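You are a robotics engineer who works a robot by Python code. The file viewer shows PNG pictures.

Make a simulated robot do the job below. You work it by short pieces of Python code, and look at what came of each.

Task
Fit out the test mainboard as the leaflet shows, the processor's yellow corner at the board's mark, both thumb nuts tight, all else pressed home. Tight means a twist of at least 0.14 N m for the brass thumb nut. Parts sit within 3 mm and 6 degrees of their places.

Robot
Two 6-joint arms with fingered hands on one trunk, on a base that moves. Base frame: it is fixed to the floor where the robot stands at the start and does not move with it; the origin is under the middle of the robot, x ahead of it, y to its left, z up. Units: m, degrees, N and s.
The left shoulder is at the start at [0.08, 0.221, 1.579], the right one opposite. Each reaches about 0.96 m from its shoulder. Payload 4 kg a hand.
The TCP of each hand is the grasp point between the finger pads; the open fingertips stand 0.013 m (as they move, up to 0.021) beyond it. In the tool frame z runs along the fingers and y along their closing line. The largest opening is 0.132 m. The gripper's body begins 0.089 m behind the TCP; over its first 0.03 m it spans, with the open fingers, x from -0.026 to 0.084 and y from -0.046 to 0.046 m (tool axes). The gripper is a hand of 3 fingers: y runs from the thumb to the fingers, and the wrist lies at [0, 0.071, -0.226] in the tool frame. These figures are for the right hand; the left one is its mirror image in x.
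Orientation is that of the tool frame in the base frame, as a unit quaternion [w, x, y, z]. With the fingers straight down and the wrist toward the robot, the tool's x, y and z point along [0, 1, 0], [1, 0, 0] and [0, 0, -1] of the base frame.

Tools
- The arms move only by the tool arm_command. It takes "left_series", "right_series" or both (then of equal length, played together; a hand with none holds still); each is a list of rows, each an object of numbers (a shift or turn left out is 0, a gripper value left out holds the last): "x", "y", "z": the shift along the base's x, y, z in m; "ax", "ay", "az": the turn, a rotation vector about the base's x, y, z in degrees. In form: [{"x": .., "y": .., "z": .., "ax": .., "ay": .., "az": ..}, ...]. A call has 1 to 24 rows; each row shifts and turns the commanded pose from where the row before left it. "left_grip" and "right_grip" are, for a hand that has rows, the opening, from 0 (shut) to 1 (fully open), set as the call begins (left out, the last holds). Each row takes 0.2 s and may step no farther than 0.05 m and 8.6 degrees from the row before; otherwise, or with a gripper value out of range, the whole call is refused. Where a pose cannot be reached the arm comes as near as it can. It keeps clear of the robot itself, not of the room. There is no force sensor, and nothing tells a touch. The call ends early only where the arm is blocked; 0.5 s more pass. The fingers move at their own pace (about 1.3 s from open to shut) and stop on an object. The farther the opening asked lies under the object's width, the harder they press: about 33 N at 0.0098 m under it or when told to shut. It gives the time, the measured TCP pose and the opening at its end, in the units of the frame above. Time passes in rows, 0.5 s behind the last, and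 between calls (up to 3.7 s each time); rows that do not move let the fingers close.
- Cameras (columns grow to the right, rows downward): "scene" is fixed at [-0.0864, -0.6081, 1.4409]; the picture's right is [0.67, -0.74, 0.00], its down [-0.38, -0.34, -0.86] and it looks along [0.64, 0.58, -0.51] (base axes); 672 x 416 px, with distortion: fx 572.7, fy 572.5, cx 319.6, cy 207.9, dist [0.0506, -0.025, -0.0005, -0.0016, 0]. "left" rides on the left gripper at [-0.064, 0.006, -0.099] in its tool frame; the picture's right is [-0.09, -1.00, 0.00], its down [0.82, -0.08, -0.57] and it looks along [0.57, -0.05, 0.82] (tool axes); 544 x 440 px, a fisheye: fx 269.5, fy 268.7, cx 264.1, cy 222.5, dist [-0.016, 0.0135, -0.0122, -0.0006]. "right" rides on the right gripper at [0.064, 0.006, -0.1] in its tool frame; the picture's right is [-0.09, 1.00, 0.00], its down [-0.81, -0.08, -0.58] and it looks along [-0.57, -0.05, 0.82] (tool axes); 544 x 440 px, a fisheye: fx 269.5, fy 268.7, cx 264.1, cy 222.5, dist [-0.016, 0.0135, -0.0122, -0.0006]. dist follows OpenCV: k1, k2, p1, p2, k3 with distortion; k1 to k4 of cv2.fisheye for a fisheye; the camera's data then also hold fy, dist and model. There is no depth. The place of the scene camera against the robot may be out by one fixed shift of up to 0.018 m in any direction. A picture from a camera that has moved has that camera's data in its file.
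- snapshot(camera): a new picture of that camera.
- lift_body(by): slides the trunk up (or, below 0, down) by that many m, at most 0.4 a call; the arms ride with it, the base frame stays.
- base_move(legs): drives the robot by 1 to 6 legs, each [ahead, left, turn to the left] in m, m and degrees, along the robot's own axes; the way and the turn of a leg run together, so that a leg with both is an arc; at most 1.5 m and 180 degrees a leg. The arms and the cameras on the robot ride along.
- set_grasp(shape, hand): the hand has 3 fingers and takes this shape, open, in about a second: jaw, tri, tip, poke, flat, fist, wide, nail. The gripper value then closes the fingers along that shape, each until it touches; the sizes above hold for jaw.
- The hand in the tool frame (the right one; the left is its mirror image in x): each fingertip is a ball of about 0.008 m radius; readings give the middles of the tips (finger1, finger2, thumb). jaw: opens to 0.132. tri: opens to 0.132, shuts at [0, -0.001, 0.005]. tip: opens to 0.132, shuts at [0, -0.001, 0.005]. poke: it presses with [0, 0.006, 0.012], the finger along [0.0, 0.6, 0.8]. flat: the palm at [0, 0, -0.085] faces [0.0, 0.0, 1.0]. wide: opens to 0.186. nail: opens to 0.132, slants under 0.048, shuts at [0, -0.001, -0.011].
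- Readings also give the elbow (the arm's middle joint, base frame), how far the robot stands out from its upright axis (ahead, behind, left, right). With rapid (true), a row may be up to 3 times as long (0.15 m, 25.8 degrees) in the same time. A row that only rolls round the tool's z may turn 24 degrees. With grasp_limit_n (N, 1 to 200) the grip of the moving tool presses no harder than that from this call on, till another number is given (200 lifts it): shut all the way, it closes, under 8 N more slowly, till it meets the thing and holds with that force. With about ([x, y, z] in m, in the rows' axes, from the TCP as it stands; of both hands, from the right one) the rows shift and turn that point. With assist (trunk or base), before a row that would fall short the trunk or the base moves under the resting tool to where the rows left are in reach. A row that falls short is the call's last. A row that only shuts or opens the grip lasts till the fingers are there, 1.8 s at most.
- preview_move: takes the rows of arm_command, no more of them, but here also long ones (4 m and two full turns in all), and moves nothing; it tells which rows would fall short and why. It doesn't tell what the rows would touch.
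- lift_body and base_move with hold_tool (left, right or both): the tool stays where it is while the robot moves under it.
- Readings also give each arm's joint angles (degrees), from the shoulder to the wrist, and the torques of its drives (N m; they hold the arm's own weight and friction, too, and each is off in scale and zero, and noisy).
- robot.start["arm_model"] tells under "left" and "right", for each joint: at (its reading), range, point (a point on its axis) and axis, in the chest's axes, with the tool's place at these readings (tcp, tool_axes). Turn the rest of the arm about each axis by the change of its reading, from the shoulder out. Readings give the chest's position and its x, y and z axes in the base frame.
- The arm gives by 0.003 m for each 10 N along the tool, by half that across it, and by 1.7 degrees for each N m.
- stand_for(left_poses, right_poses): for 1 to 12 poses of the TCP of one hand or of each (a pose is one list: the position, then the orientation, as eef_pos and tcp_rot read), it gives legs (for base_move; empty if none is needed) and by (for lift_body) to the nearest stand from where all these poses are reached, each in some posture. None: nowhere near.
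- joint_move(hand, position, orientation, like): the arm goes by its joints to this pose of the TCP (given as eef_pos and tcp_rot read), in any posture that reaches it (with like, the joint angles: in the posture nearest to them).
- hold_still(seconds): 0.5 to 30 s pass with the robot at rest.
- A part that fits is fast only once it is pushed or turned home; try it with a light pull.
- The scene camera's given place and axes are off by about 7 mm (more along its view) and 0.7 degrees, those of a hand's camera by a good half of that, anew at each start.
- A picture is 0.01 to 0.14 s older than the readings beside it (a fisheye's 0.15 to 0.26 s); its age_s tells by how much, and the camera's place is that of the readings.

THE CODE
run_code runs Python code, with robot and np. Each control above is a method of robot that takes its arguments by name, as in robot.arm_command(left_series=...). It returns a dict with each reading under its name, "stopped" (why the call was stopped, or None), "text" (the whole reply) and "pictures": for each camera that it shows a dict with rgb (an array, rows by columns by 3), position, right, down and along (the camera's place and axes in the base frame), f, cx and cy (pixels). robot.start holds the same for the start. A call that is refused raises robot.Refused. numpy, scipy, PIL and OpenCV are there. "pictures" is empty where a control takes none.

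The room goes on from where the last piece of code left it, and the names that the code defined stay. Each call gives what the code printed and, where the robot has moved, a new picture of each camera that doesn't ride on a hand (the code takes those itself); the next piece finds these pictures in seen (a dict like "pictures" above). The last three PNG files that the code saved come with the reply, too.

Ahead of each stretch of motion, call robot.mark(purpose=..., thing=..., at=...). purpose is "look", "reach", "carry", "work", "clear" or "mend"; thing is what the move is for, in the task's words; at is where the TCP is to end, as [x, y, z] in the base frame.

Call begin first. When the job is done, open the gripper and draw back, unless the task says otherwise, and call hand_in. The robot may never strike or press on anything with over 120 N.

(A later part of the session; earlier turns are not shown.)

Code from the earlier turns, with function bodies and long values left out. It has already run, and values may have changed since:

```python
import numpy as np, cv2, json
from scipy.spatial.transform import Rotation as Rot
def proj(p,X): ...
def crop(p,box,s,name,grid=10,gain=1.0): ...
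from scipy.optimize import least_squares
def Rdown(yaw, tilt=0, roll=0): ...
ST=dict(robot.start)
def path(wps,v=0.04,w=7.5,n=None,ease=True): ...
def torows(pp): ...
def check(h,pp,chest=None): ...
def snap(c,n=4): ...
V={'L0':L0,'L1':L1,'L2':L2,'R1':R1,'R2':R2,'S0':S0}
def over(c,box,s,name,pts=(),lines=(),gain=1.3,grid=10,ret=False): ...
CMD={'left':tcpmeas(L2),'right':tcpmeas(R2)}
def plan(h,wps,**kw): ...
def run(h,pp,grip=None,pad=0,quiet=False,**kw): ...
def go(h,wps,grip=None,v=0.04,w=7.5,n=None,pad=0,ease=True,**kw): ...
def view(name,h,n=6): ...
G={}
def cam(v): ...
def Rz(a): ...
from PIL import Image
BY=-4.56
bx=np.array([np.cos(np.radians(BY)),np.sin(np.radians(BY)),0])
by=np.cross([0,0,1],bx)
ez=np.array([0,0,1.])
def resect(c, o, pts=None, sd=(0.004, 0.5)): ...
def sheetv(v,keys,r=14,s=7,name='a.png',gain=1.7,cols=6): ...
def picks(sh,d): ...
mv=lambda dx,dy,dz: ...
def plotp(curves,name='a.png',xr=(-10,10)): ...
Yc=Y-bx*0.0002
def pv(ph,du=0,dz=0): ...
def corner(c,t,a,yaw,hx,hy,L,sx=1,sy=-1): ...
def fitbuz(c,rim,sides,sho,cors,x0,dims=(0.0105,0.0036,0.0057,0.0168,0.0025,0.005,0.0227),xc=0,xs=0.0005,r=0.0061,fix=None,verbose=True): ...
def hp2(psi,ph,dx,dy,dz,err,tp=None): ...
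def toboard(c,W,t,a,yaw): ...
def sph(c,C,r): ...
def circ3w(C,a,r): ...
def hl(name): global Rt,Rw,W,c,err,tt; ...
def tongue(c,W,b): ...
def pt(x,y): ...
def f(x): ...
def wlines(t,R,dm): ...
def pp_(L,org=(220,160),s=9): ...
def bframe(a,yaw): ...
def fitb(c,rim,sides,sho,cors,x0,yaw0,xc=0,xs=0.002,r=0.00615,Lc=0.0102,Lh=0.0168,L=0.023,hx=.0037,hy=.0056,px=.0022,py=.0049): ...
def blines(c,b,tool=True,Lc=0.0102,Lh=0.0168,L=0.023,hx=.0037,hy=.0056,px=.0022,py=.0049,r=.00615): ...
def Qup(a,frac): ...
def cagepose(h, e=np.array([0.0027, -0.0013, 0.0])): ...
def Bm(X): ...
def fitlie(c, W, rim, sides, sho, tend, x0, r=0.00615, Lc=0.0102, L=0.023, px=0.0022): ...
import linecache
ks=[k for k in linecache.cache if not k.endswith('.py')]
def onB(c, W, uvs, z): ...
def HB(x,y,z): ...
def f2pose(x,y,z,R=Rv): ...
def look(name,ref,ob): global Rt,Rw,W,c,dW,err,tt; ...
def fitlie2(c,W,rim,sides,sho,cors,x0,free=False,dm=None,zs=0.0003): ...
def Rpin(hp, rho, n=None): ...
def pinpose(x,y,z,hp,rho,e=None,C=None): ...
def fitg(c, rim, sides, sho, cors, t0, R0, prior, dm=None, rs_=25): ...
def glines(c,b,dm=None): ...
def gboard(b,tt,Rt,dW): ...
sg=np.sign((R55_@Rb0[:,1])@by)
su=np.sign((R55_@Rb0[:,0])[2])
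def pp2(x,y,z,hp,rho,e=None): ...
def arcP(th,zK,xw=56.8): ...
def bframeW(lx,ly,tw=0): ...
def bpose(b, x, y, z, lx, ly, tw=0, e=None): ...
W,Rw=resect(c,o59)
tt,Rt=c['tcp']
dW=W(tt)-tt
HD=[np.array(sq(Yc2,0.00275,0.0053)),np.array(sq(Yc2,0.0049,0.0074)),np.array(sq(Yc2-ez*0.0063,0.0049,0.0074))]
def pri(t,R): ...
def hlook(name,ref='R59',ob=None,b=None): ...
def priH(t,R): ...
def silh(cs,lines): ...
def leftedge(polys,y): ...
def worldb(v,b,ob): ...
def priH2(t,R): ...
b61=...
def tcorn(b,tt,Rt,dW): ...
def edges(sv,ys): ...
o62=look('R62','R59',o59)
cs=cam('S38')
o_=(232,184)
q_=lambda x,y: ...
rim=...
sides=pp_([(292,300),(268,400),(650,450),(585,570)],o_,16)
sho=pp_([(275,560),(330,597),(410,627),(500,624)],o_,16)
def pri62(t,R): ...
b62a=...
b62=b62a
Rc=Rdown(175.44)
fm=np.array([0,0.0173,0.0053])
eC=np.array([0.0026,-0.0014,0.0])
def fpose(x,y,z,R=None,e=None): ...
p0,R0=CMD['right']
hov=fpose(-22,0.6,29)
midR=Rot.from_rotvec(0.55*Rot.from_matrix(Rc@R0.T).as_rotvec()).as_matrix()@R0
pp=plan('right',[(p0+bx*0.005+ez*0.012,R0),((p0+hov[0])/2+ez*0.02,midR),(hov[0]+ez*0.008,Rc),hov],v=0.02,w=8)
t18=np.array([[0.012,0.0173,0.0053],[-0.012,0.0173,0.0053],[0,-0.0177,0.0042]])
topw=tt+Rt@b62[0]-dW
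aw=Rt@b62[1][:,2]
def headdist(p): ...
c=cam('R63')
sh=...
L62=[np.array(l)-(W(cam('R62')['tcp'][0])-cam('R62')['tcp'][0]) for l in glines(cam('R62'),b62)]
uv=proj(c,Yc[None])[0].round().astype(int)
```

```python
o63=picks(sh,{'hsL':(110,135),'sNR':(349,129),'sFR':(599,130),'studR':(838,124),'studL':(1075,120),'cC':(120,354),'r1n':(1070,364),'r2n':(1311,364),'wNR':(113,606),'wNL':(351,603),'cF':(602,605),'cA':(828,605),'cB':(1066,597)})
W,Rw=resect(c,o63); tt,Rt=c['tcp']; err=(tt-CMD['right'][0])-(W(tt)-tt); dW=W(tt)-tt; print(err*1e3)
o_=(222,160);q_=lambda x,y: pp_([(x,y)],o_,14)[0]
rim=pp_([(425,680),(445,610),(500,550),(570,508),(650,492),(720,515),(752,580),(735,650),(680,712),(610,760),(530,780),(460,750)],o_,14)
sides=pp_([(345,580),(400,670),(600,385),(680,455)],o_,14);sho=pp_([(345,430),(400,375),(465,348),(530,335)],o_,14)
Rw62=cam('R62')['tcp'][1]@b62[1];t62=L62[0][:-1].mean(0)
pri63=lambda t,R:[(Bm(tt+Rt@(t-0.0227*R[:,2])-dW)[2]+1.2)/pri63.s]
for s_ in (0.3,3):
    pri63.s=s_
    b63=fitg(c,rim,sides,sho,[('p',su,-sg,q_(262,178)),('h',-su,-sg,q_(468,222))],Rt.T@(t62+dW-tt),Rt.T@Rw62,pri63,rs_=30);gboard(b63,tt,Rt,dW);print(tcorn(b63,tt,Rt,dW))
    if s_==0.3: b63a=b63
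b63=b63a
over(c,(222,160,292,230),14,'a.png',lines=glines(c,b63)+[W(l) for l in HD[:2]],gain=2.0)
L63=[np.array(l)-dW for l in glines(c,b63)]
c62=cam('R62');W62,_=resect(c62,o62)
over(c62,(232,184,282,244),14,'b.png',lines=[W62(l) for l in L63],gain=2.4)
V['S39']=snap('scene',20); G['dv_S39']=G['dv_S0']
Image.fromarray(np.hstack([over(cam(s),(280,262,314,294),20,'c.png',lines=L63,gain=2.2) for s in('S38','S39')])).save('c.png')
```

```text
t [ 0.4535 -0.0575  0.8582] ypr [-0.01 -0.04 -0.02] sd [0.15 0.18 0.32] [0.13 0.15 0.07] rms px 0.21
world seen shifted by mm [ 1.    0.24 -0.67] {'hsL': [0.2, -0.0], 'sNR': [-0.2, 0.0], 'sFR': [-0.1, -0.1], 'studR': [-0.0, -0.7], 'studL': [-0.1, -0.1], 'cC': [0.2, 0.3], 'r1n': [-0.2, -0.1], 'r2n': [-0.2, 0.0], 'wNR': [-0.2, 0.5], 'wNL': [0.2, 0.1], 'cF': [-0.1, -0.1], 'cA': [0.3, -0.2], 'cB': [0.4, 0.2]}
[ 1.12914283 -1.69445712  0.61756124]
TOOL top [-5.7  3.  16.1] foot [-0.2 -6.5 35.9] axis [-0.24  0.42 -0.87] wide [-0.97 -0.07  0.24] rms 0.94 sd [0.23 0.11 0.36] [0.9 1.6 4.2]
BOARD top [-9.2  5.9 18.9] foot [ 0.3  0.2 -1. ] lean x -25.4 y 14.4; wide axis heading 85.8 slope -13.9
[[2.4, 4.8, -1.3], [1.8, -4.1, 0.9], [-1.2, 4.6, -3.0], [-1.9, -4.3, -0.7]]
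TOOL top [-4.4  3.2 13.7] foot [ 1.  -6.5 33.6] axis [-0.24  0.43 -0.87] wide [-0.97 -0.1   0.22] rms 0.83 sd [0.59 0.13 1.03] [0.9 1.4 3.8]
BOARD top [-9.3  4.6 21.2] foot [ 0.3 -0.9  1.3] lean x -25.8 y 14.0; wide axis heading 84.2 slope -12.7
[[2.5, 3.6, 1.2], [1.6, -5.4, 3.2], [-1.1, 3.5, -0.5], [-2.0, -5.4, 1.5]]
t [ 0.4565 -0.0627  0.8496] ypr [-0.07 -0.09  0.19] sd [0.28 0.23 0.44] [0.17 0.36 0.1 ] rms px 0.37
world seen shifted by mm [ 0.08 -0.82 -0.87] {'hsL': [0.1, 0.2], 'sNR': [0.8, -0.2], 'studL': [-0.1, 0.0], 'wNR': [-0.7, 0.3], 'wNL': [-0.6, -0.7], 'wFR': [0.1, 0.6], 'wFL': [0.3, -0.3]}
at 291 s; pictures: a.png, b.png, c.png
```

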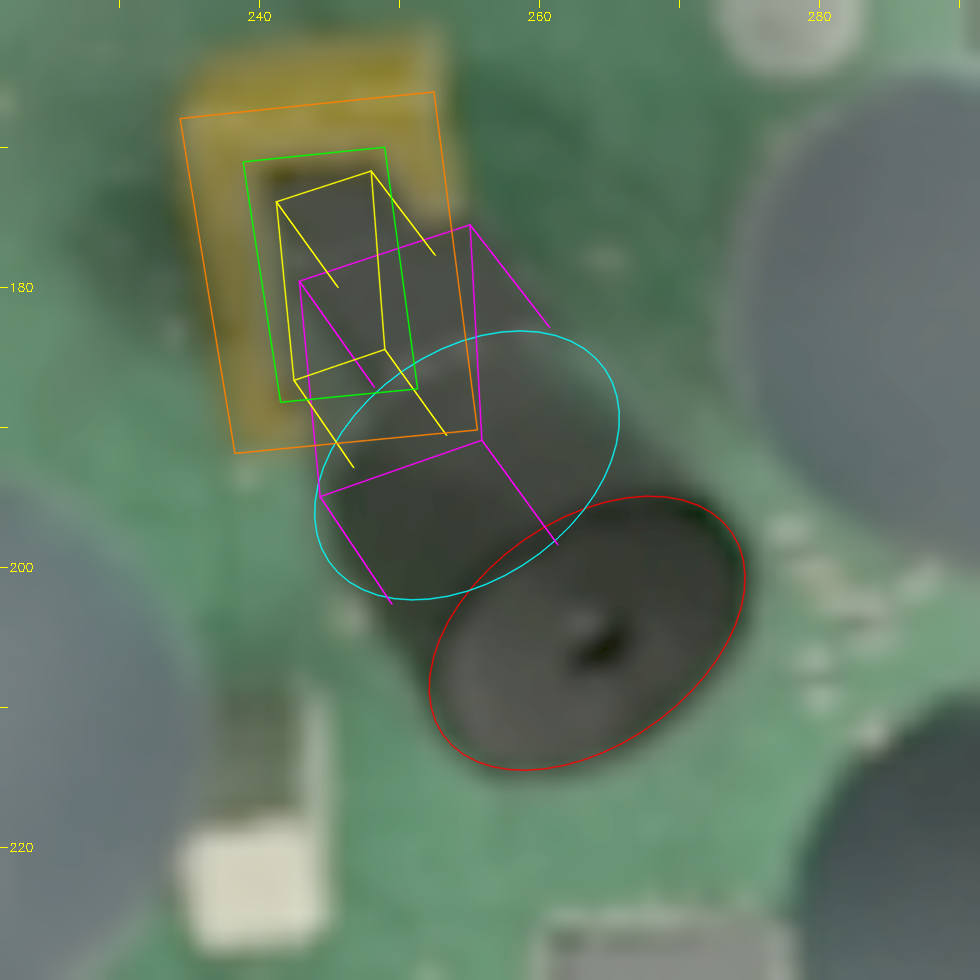

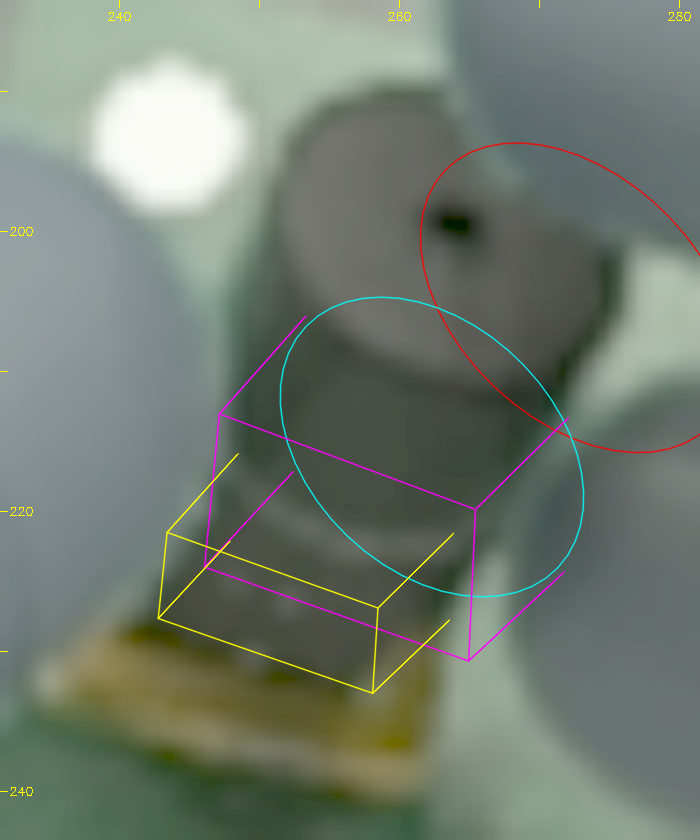

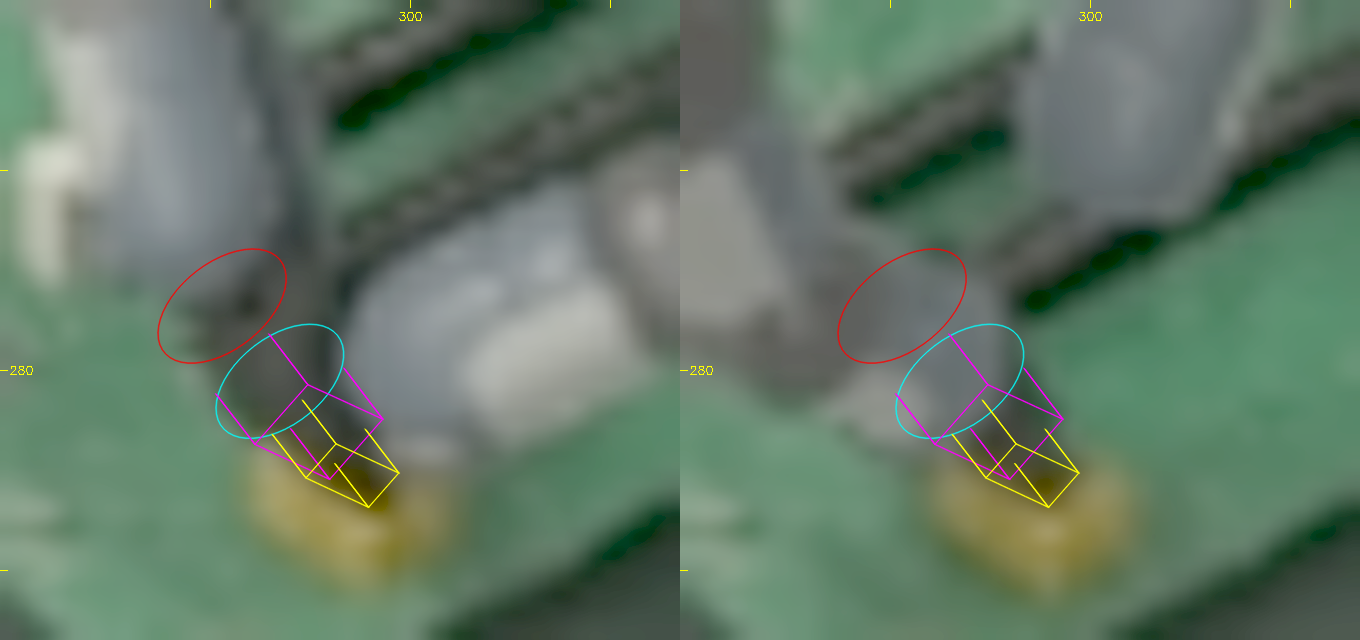

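```python
topw=tt+Rt@b63[0]-dW+ez*0.0004-by*0.0002;aw=Rt@b63[1][:,2]
def headd(p):
    d=p-topw;ax=d@aw;rad=np.linalg.norm(d-ax*aw);return np.hypot(max(rad-.00625,0),max(ax,0,-ax-0.010))
s=least_squares(lambda x:[headd(HB(x[0],x[1]+sg_*11.8,15.5))*1e3-8.5 for sg_ in(1,-1)],[-20,5]);print('groove contact',s.x)
fm=np.array([0,0.0164,0.0051]);eC=np.array([0.0018,-0.0017,0.0003])
gx,gy=s.x
A0=fpose(gx-3.2,gy+0.3,22);A1=fpose(gx-2.6,gy+0.2,15.8)
print([[round((headd(p+eC+R@np.array(t_))-r_)*1e3,1) for t_,r_ in zip(ST['right_fingertips'],(.0085,.0085,.01))] for p,R in path([CMD['right'],A0,A1],n=6)])
robot.mark(purpose='mend',thing='buzzer',at=A1[0].tolist())
run('right',[CMD['right'],A0,A1],pad=2)
o63b={k:o63[k] for k in ('hsL','sFR','studR','studL','cC','r1n','r2n','wNR','wNL','cF','cA','cB')}
o64=look('R64','R63',o63b)
uv=proj(c,Yc[None])[0].round().astype(int)
over(c,(uv[0]-25,uv[1]-20,uv[0]+50,uv[1]+50),13,'a.png',lines=[W(l) for l in L63+HD[:2]],gain=2.0)
```

```text
groove contact [-17.23080012   5.35203365]
[[np.float64(9.8), np.float64(7.3), np.float64(8.6)], [np.float64(8.1), np.float64(6.2), np.float64(8.0)], [np.float64(5.5), np.float64(4.7), np.float64(7.1)], [np.float64(3.2), np.float64(3.7), np.float64(6.5)], [np.float64(1.8), np.float64(2.6), np.float64(5.7)], [np.float64(1.6), np.float64(1.6), np.float64(4.8)], [np.float64(1.7), np.float64(1.5), np.float64(4.6)]]
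right t291.7 at [ 0.4545 -0.0522  0.8461] err mm [ 1.7 -1.1  0.9] deg [-0.32  0.17 -0.06] w 0.0174 q [-44.3, -15.3, 0.0, 87.7, -38.8, -50.7, -111.8] tau [-1.34, 3.72, -2.15, 7.99, -0.51, 0.33, 0.42] stopped None
t [ 0.4546 -0.0526  0.8455] ypr [ 0.11 -0.   -0.18] sd [0.14 0.18 0.3 ] [0.14 0.14 0.07] rms px 0.30
world seen shifted by mm [-0.08 -0.6  -0.35] {'hsL': [0.0, -0.1], 'sFR': [0.1, 0.0], 'studR': [-0.1, -0.1], 'studL': [-0.1, 0.5], 'cC': [-0.2, -0.1], 'r1n': [0.0, -0.2], 'r2n': [-0.2, -0.2], 'wNR': [-0.3, 0.3], 'wNL': [0.6, 0.3], 'cF': [-0.0, -0.0], 'cB': [1.2, -0.0]}
err [ 1.98 -0.36  1.  ] tips [[-20.2, -4.7, 16.5], [-19.3, 18.7, 16.7], [14.7, 7.3, 17.1]]
at 292 s; pictures: scene, a.png
```

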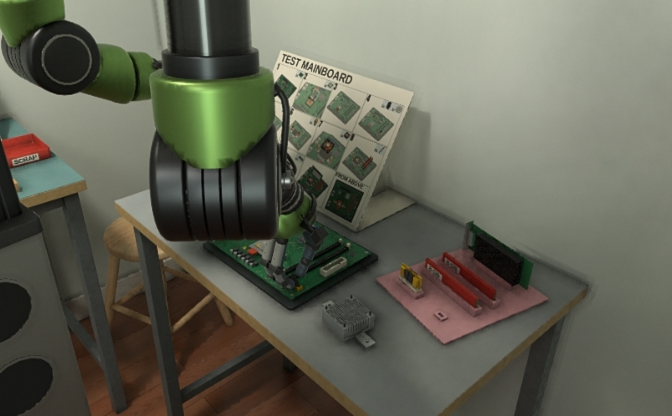

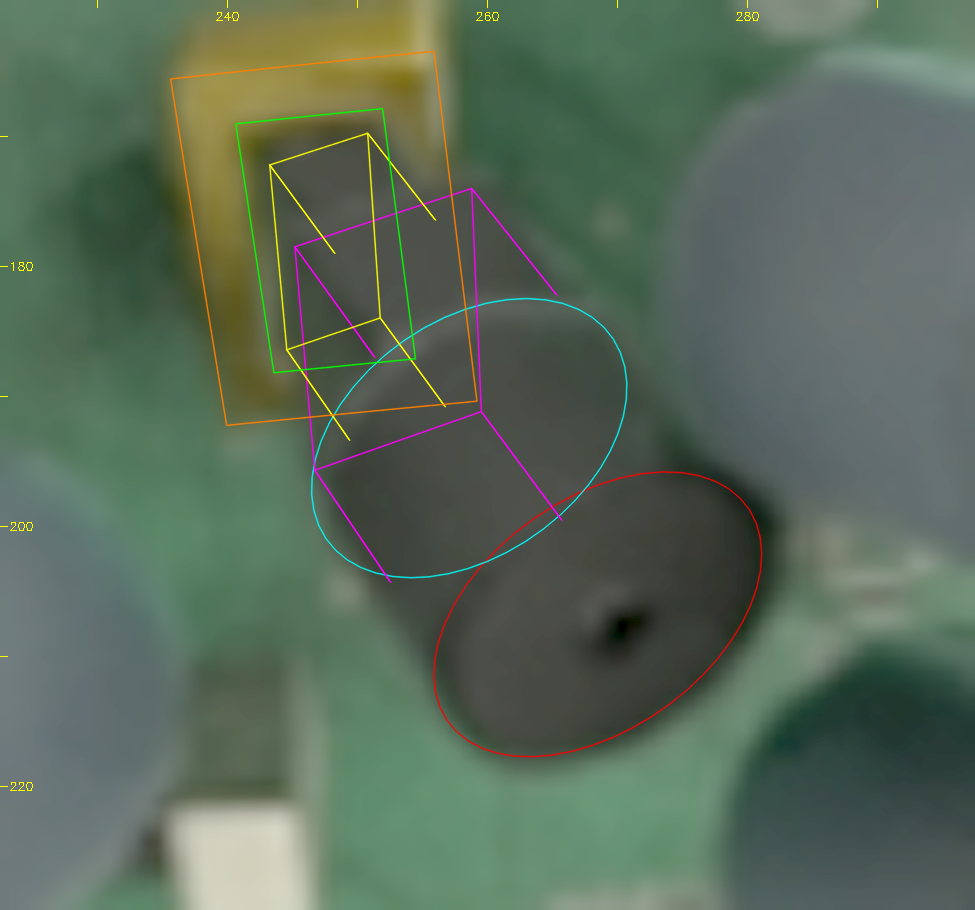

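```python
eC=np.array([0.0019,-0.0008,0.0008])
B1=fpose(-17.0,5.0,15.8);B2=fpose(-10.3,0.7,15.0)
robot.mark(purpose='mend',thing='buzzer',at=B2[0].tolist())
run('right',[CMD['right']]+path([B1,B2],n=4,ease=False),pad=2)
o65=look('R65','R64',o64)
uv=proj(c,Yc[None])[0].round().astype(int)
over(c,(uv[0]-32,uv[1]-22,uv[0]+38,uv[1]+48),14,'a.png',lines=[W(l) for l in HD[:2]],gain=2.0)
```

```text
right t293.2 at [ 0.4637 -0.0576  0.8428] err mm [ 1.9 -0.  -1.1] deg [-0.32  0.17 -0.06] w 0.0175 q [-41.7, -14.9, 0.0, 87.0, -38.0, -49.0, -114.2] tau [-1.05, 3.04, -2.49, 8.43, -0.52, 0.21, 0.4] stopped None
t [ 0.4653 -0.0576  0.8434] ypr [-0.04  0.02 -0.35] sd [0.15 0.24 0.37] [0.16 0.18 0.08] rms px 0.37
world seen shifted by mm [ 0.59  0.28 -0.16] {'hsL': [0.1, -0.5], 'sFR': [-0.0, -0.3], 'studR': [-0.0, 0.8], 'studL': [0.2, 0.7], 'cC': [0.2, -0.2], 'r1n': [-0.2, -0.3], 'r2n': [-0.3, -0.1], 'wNR': [0.2, 0.6], 'wNL': [0.7, 0.3], 'cB': [-0.8, -0.3]}
err [ 2.28 -0.52 -0.27] tips [[-10.4, -10.6, 13.9], [-9.4, 12.8, 14.1], [24.5, 1.4, 14.6]]
at 293 s; pictures: scene, a.png
```

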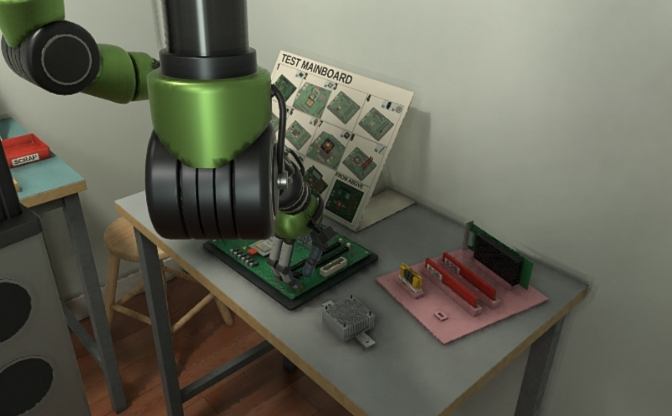

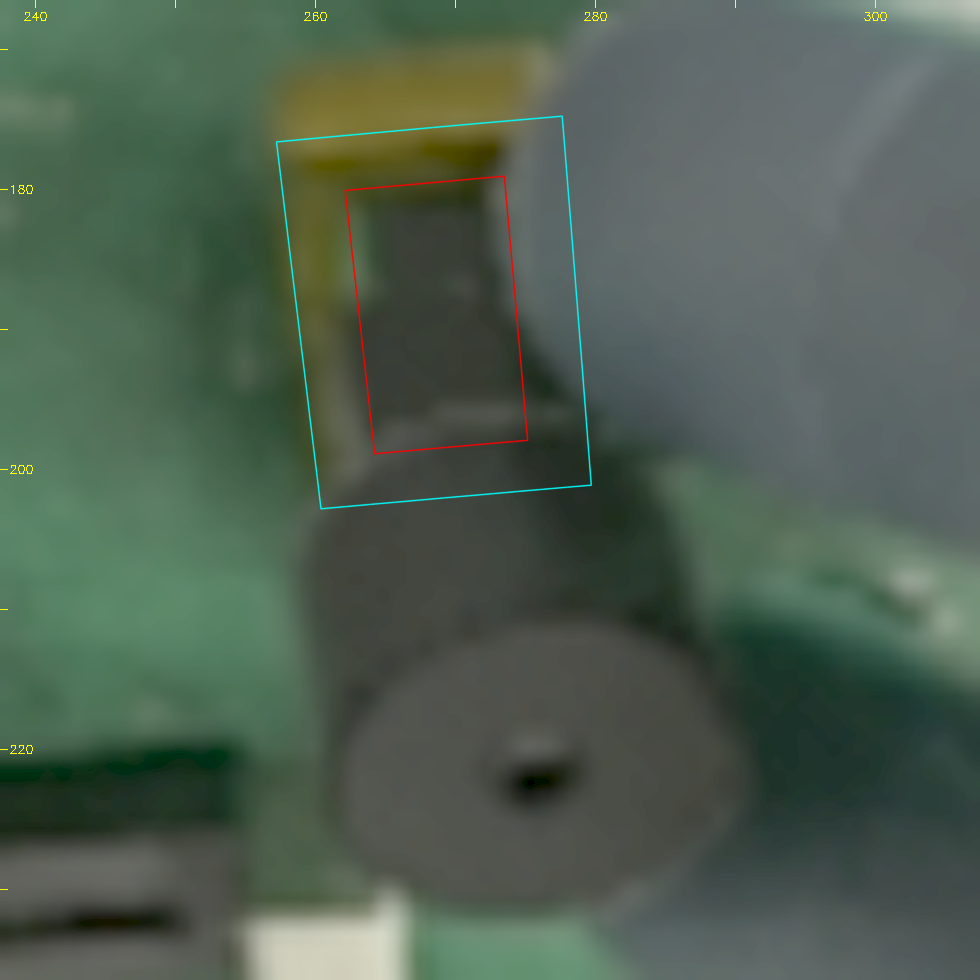

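```python
o_=(uv[0]-32,uv[1]-22);print(o_)
rim=pp_([(335,790),(360,710),(440,648),(540,618),(640,628),(725,690),(755,780),(700,860),(620,900),(510,915),(400,890)],o_,14)
sides=pp_([(298,580),(318,690),(690,560),(715,650)],o_,14);sho=pp_([(340,480),(400,435),(480,412),(560,415)],o_,14)
Rw0=bframeW(-4,3)
if (Rw0[:,1]@(Rt@b63[1][:,1]))<0: Rw0=Rw0@np.diag([-1,-1,1.])
def pri65(t,R):
    f=Bm(tt+Rt@(t-0.0227*R[:,2])-dW);return [(f[1]-0.0)/pri65.s,(Rz(-BY)@Rt@R[:,1])[0]/0.05]
for s_ in (0.35,3):
    pri65.s=s_
    b65=fitg(c,rim,sides,sho,[('h',su,-sg,q_(345,305))],Rt.T@(HB(-1,1,21)+dW-tt),Rt.T@Rw0,pri65,rs_=30);gboard(b65,tt,Rt,dW);print(tcorn(b65,tt,Rt,dW))
    if s_==0.35: b65a=b65
b65=b65a
over(c,(o_[0],o_[1],o_[0]+70,o_[1]+70),14,'a.png',lines=glines(c,b65)+[W(l) for l in HD[:2]],gain=2.0)
crop(c,(252,166,288,204),24,'b.png',gain=2.6)
V['S40']=snap('scene',20); G['dv_S40']=G['dv_S0']
over(cam('S40'),(280,262,314,294),24,'c.png',lines=[np.array(l)-dW for l in glines(c,b65)],gain=2.2)
```

```text
(np.int64(238), np.int64(167))
TOOL top [-2.1  8.5 -4.5] foot [ 1.2  6.3 17.9] axis [-0.15  0.1  -0.98] wide [-0.99 -0.02  0.15] rms 0.65 sd [0.44 0.1  0.64] [1.  0.9 1.8]
BOARD top [-2.1  3.1 23.5] foot [ 0.1 -0.3  1.2] lean x -5.5 y 8.8; wide axis heading 88.6 slope -8.7
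[[2.2, 4.2, 0.7], [1.9, -4.9, 2.1], [-1.8, 4.3, 0.3], [-2.0, -4.8, 1.7]]
TOOL top [-1.4  8.6 -5.7] foot [ 2.3  6.4 16.6] axis [-0.16  0.09 -0.98] wide [-0.99 -0.01  0.16] rms 0.53 sd [0.61 0.1  0.96] [1.1 1.  1.6]
BOARD top [-2.1  2.4 24.7] foot [-0.  -1.4  2.4] lean x -5.2 y 9.6; wide axis heading 89.2 slope -9.6
[[2.0, 3.2, 1.8], [1.9, -5.9, 3.4], [-2.0, 3.2, 1.5], [-2.1, -5.9, 3.0]]
at 293 s; pictures: a.png, b.png, c.png
```

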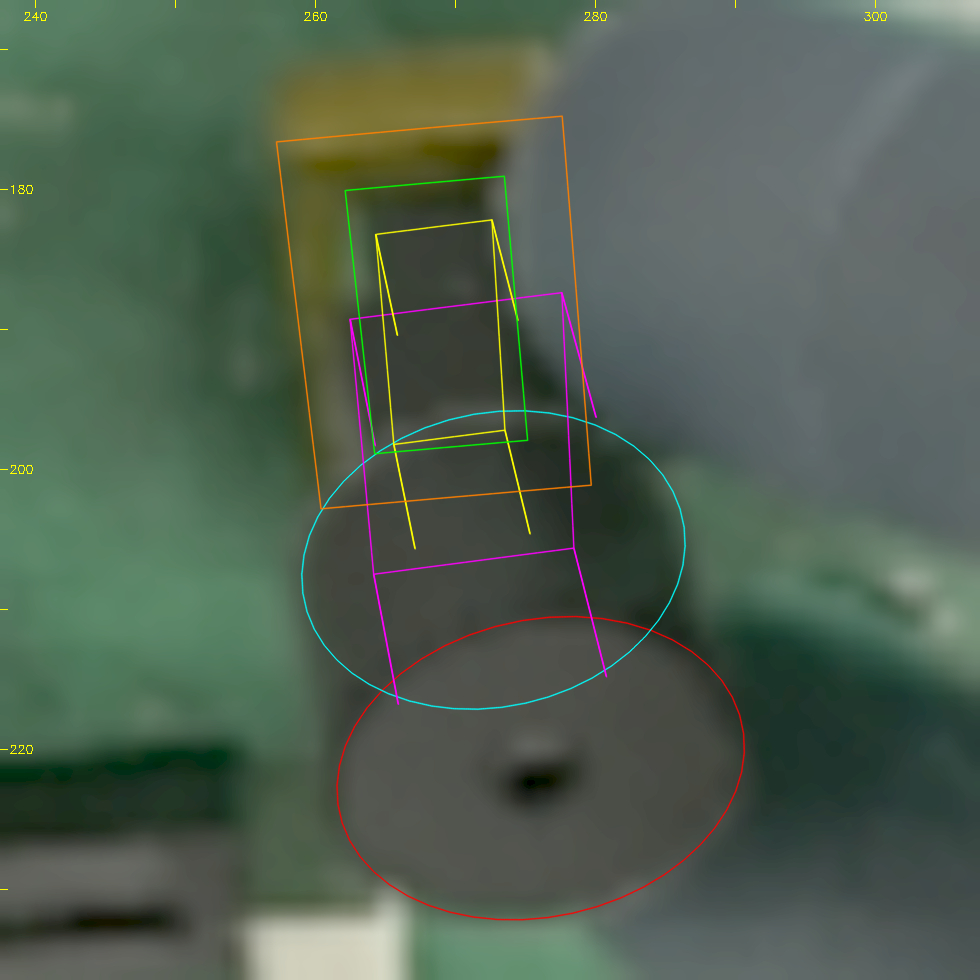

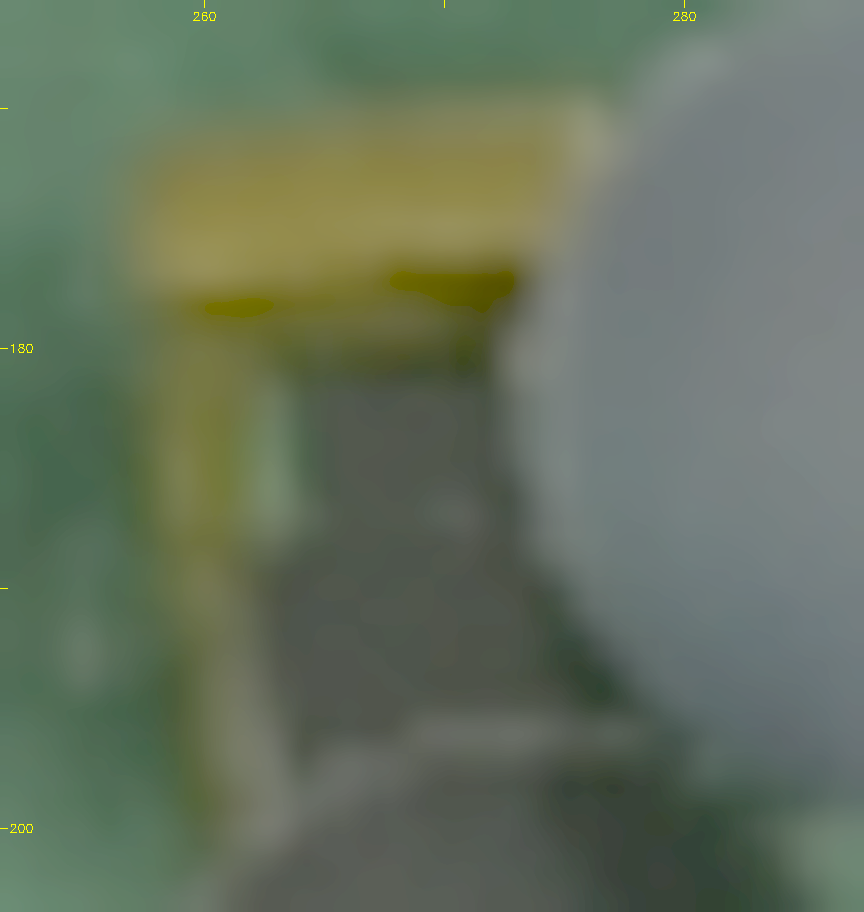

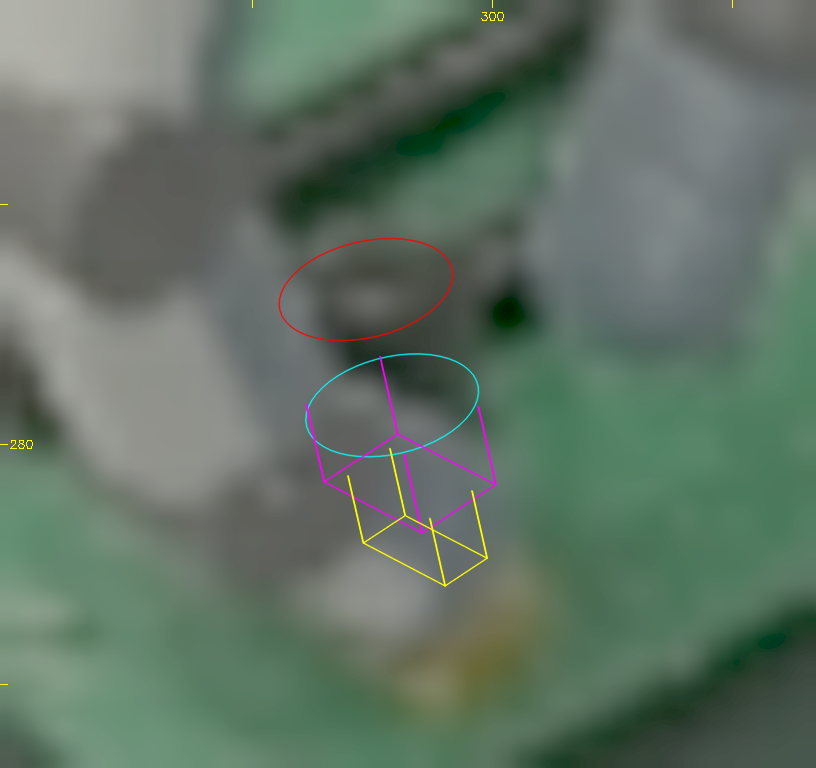

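```python
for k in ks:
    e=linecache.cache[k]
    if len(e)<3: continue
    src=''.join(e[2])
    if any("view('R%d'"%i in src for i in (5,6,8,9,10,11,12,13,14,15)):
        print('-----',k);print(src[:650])
ims=[]
for v_ in ('R7','R8','R9','R10','R11','R12','R13','R14','R15','R16','R17','R18'):
    c_=cam(v_);uv=proj(c_,Yc[None])[0].round().astype(int)
    crop(c_,(uv[0]-32,uv[1]-22,uv[0]+38,uv[1]+48),5,'a.png',gain=2.0,grid=0);im=np.array(Image.open('a.png'));cv2.putText(im,v_,(3,14),0,.5,(255,255,0),1);ims.append(im)
Image.fromarray(np.vstack([np.hstack(ims[i:i+4]) for i in (0,4,8)])).save('a.png')
```

```text
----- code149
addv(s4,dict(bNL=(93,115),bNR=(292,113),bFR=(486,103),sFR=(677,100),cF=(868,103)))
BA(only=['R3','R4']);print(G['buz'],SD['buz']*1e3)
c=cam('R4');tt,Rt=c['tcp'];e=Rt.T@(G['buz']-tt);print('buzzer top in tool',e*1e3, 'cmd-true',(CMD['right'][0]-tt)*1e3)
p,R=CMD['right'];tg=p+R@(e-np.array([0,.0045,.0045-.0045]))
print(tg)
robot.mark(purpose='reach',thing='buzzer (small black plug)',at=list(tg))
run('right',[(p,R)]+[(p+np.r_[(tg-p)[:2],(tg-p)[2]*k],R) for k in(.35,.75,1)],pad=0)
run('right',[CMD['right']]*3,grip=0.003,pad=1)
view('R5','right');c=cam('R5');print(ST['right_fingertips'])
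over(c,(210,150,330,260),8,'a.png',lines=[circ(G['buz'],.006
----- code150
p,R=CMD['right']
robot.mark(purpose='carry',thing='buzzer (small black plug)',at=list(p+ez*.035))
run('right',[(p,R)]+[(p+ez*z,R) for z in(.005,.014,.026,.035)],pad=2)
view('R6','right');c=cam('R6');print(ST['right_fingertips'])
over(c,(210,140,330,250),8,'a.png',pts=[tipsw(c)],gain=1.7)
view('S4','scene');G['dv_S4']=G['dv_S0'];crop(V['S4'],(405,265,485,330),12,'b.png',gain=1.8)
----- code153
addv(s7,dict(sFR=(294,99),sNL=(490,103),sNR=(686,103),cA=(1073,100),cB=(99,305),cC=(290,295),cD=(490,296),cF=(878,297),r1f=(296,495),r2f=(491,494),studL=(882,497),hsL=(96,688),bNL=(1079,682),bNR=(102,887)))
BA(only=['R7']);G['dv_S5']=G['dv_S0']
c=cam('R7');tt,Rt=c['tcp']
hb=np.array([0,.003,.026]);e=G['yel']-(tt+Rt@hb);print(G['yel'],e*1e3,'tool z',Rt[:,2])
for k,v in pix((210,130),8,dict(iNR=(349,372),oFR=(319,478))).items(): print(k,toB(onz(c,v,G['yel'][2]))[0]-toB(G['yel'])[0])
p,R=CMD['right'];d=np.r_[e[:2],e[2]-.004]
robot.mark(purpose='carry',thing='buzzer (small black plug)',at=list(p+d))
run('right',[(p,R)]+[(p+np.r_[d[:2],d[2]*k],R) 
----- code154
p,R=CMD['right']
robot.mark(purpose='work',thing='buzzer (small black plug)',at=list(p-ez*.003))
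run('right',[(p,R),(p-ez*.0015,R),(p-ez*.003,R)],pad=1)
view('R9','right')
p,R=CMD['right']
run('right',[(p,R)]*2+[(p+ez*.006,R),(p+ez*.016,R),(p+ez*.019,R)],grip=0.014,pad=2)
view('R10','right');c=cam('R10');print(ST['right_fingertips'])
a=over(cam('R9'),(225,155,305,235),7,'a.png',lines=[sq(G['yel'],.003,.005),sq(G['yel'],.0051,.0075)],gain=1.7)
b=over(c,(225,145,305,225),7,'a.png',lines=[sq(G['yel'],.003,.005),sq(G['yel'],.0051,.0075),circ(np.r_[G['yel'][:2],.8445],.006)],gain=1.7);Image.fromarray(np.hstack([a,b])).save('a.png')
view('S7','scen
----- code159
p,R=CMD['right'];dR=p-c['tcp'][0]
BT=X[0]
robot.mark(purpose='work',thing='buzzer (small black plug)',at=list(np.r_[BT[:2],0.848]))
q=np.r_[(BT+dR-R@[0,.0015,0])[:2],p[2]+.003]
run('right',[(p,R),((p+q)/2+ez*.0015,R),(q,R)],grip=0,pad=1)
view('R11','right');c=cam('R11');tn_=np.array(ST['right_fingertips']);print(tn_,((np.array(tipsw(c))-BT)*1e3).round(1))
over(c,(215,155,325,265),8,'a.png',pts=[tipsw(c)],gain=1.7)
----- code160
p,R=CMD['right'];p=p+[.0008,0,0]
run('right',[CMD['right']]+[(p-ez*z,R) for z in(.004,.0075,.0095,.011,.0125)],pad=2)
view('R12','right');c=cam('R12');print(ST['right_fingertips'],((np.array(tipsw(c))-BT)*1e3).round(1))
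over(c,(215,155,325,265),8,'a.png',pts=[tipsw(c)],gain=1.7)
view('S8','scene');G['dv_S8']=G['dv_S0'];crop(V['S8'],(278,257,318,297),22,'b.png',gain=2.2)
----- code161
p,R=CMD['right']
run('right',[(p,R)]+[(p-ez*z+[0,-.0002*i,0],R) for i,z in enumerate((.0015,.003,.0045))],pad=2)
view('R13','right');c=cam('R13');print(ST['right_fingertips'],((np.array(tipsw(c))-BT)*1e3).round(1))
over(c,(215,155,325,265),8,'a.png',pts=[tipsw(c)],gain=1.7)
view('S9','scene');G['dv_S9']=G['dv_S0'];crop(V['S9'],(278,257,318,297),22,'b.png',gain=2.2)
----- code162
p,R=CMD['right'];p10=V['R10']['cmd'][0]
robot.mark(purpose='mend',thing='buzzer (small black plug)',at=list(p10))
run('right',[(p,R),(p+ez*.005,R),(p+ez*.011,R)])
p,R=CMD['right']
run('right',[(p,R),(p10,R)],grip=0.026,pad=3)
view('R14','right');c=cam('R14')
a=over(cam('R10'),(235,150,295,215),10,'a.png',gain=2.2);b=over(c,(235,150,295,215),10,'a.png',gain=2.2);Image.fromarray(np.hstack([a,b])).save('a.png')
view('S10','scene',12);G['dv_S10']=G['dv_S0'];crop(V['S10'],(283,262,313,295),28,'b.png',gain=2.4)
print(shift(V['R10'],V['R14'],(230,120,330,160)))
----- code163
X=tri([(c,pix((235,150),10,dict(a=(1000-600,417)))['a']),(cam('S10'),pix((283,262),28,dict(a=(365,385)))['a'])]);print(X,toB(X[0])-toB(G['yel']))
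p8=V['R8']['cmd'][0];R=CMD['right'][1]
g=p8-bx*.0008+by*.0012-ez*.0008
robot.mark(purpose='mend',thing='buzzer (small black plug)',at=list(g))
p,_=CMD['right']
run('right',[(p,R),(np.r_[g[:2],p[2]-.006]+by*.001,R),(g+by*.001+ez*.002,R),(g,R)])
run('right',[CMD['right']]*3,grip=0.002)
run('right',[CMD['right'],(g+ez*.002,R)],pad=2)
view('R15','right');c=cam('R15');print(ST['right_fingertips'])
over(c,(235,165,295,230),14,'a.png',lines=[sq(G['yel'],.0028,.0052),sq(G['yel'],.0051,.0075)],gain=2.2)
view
at 293 s; pictures: a.png
```

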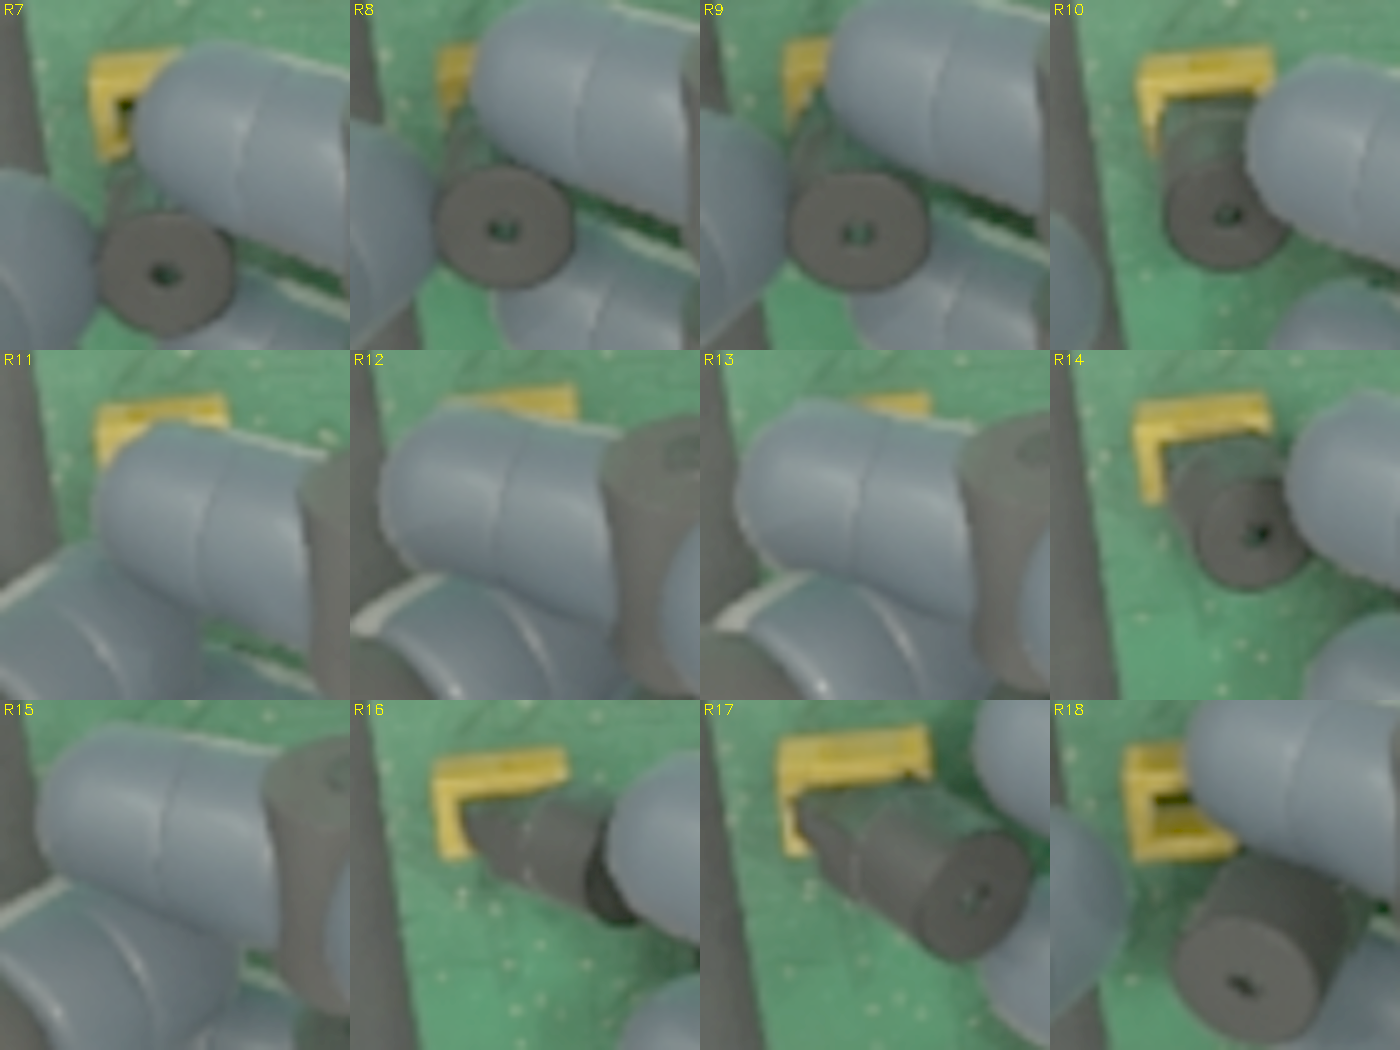

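```python
q=mv(0.9,-2.3,0.0)
robot.mark(purpose='mend',thing='buzzer',at=q[0].tolist())
go('right',[q],n=2,pad=2)
o66=look('R66','R65',o65)
over(c,(238,167,308,237),14,'a.png',lines=[W(l) for l in HD[:2]],gain=2.0)
```

```text
right t294.1 at [ 0.4659 -0.0613  0.8439] err mm [ 3.4 -1.3 -0. ] deg [-0.24  0.09 -0.06] w 0.0175 q [-41.0, -14.9, 0.0, 87.1, -37.8, -48.6, -114.8] tau [-0.83, 3.19, -2.88, 8.19, -0.51, 0.35, 0.38] stopped None
t [ 0.465  -0.0613  0.8444] ypr [ 0.02  0.05 -0.14] sd [0.14 0.24 0.37] [0.15 0.19 0.08] rms px 0.42
world seen shifted by mm [-0.32 -0.46  0.3 ] {'hsL': [-0.0, -0.4], 'sFR': [-0.0, -0.4], 'studR': [-0.1, 1.1], 'studL': [0.7, 0.5], 'cC': [-0.1, -0.2], 'r1n': [-0.3, -0.3], 'r2n': [-0.1, 0.0], 'wNR': [0.3, 0.8], 'wNL': [0.5, 0.2], 'cB': [-0.8, -0.6]}
err [ 3.16 -0.47 -0.15] tips [[-8.6, -12.8, 14.0], [-7.7, 10.6, 14.2], [26.3, -0.8, 14.7]]
at 294 s; pictures: scene, a.png
```

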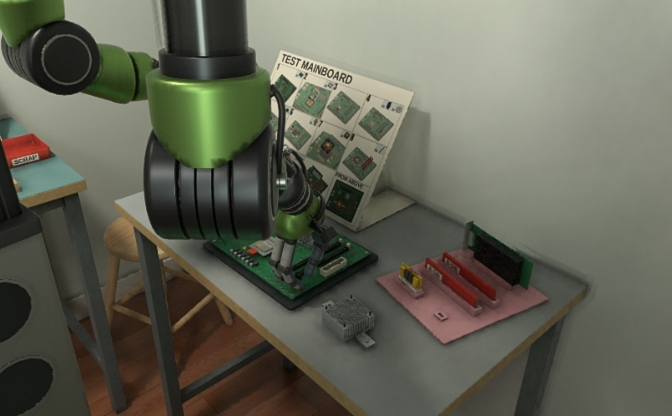

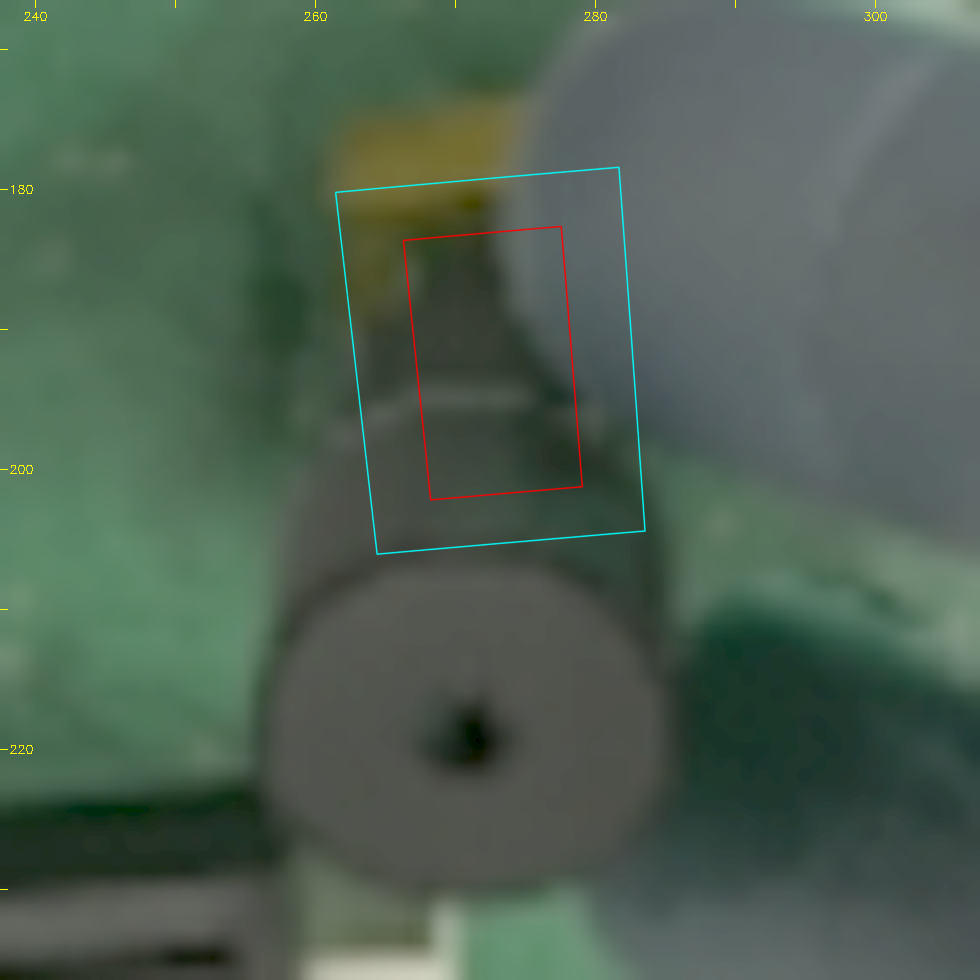

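```python
o_=(238,167)
rim=pp_([(255,740),(275,660),(340,590),(460,553),(580,575),(655,650),(680,735),(655,815),(580,875),(470,893),(350,870),(280,810)],o_,14)
sides=pp_([(278,540),(265,630),(668,560),(675,640)],o_,14);sho=pp_([(335,440),(390,408),(470,395),(550,402)],o_,14)
for s_ in (0.3,3):
    pri65.s=s_
    b66=fitg(c,rim,sides,sho,[('h',su,-sg,q_(362,320))],b65[0],b65[1],pri65,rs_=30);gboard(b66,tt,Rt,dW);print(tcorn(b66,tt,Rt,dW))
    if s_==0.3: b66a=b66
b66=b66a
over(c,(o_[0],o_[1],o_[0]+70,o_[1]+70),14,'a.png',lines=glines(c,b66)+[W(l) for l in HD[:2]],gain=2.0)
crop(c,(254,168,290,206),24,'b.png',gain=2.8)
V['S41']=snap('scene',20); G['dv_S41']=G['dv_S0'];cs=cam('S41')
Image.fromarray(np.hstack([over(cs,(280,262,314,294),22,'c.png',lines=l_,gain=2.2) for l_ in ([np.array(l)-dW for l in glines(c,b66)],[])])).save('c.png')
```

```text
TOOL top [-0.3  6.5 -4.5] foot [-1.   7.5 18.2] axis [ 0.03 -0.04 -1.  ] wide [-1.   -0.02 -0.03] rms 0.42 sd [0.44 0.11 0.63] [1.  0.9 1.7]
BOARD top [ 1.8 -0.8 23.7] foot [ 0.7 -0.2  1. ] lean x 2.6 y -1.7; wide axis heading 88.9 slope 1.6
[[2.8, 4.4, 1.0], [2.6, -4.8, 0.8], [-1.2, 4.5, 1.2], [-1.3, -4.7, 0.9]]
TOOL top [ 0.1  6.5 -5.2] foot [-0.4  7.6 17.4] axis [ 0.02 -0.05 -1.  ] wide [-1.   -0.01 -0.02] rms 0.36 sd [0.59 0.1  0.92] [1.  0.9 2. ]
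BOARD top [ 1.8 -1.3 24.4] foot [ 0.6 -0.8  1.7] lean x 2.8 y -1.3; wide axis heading 89.4 slope 1.2
[[2.7, 3.8, 1.7], [2.6, -5.4, 1.5], [-1.3, 3.8, 1.9], [-1.4, -5.4, 1.7]]
at 294 s; pictures: a.png, b.png, c.png
```

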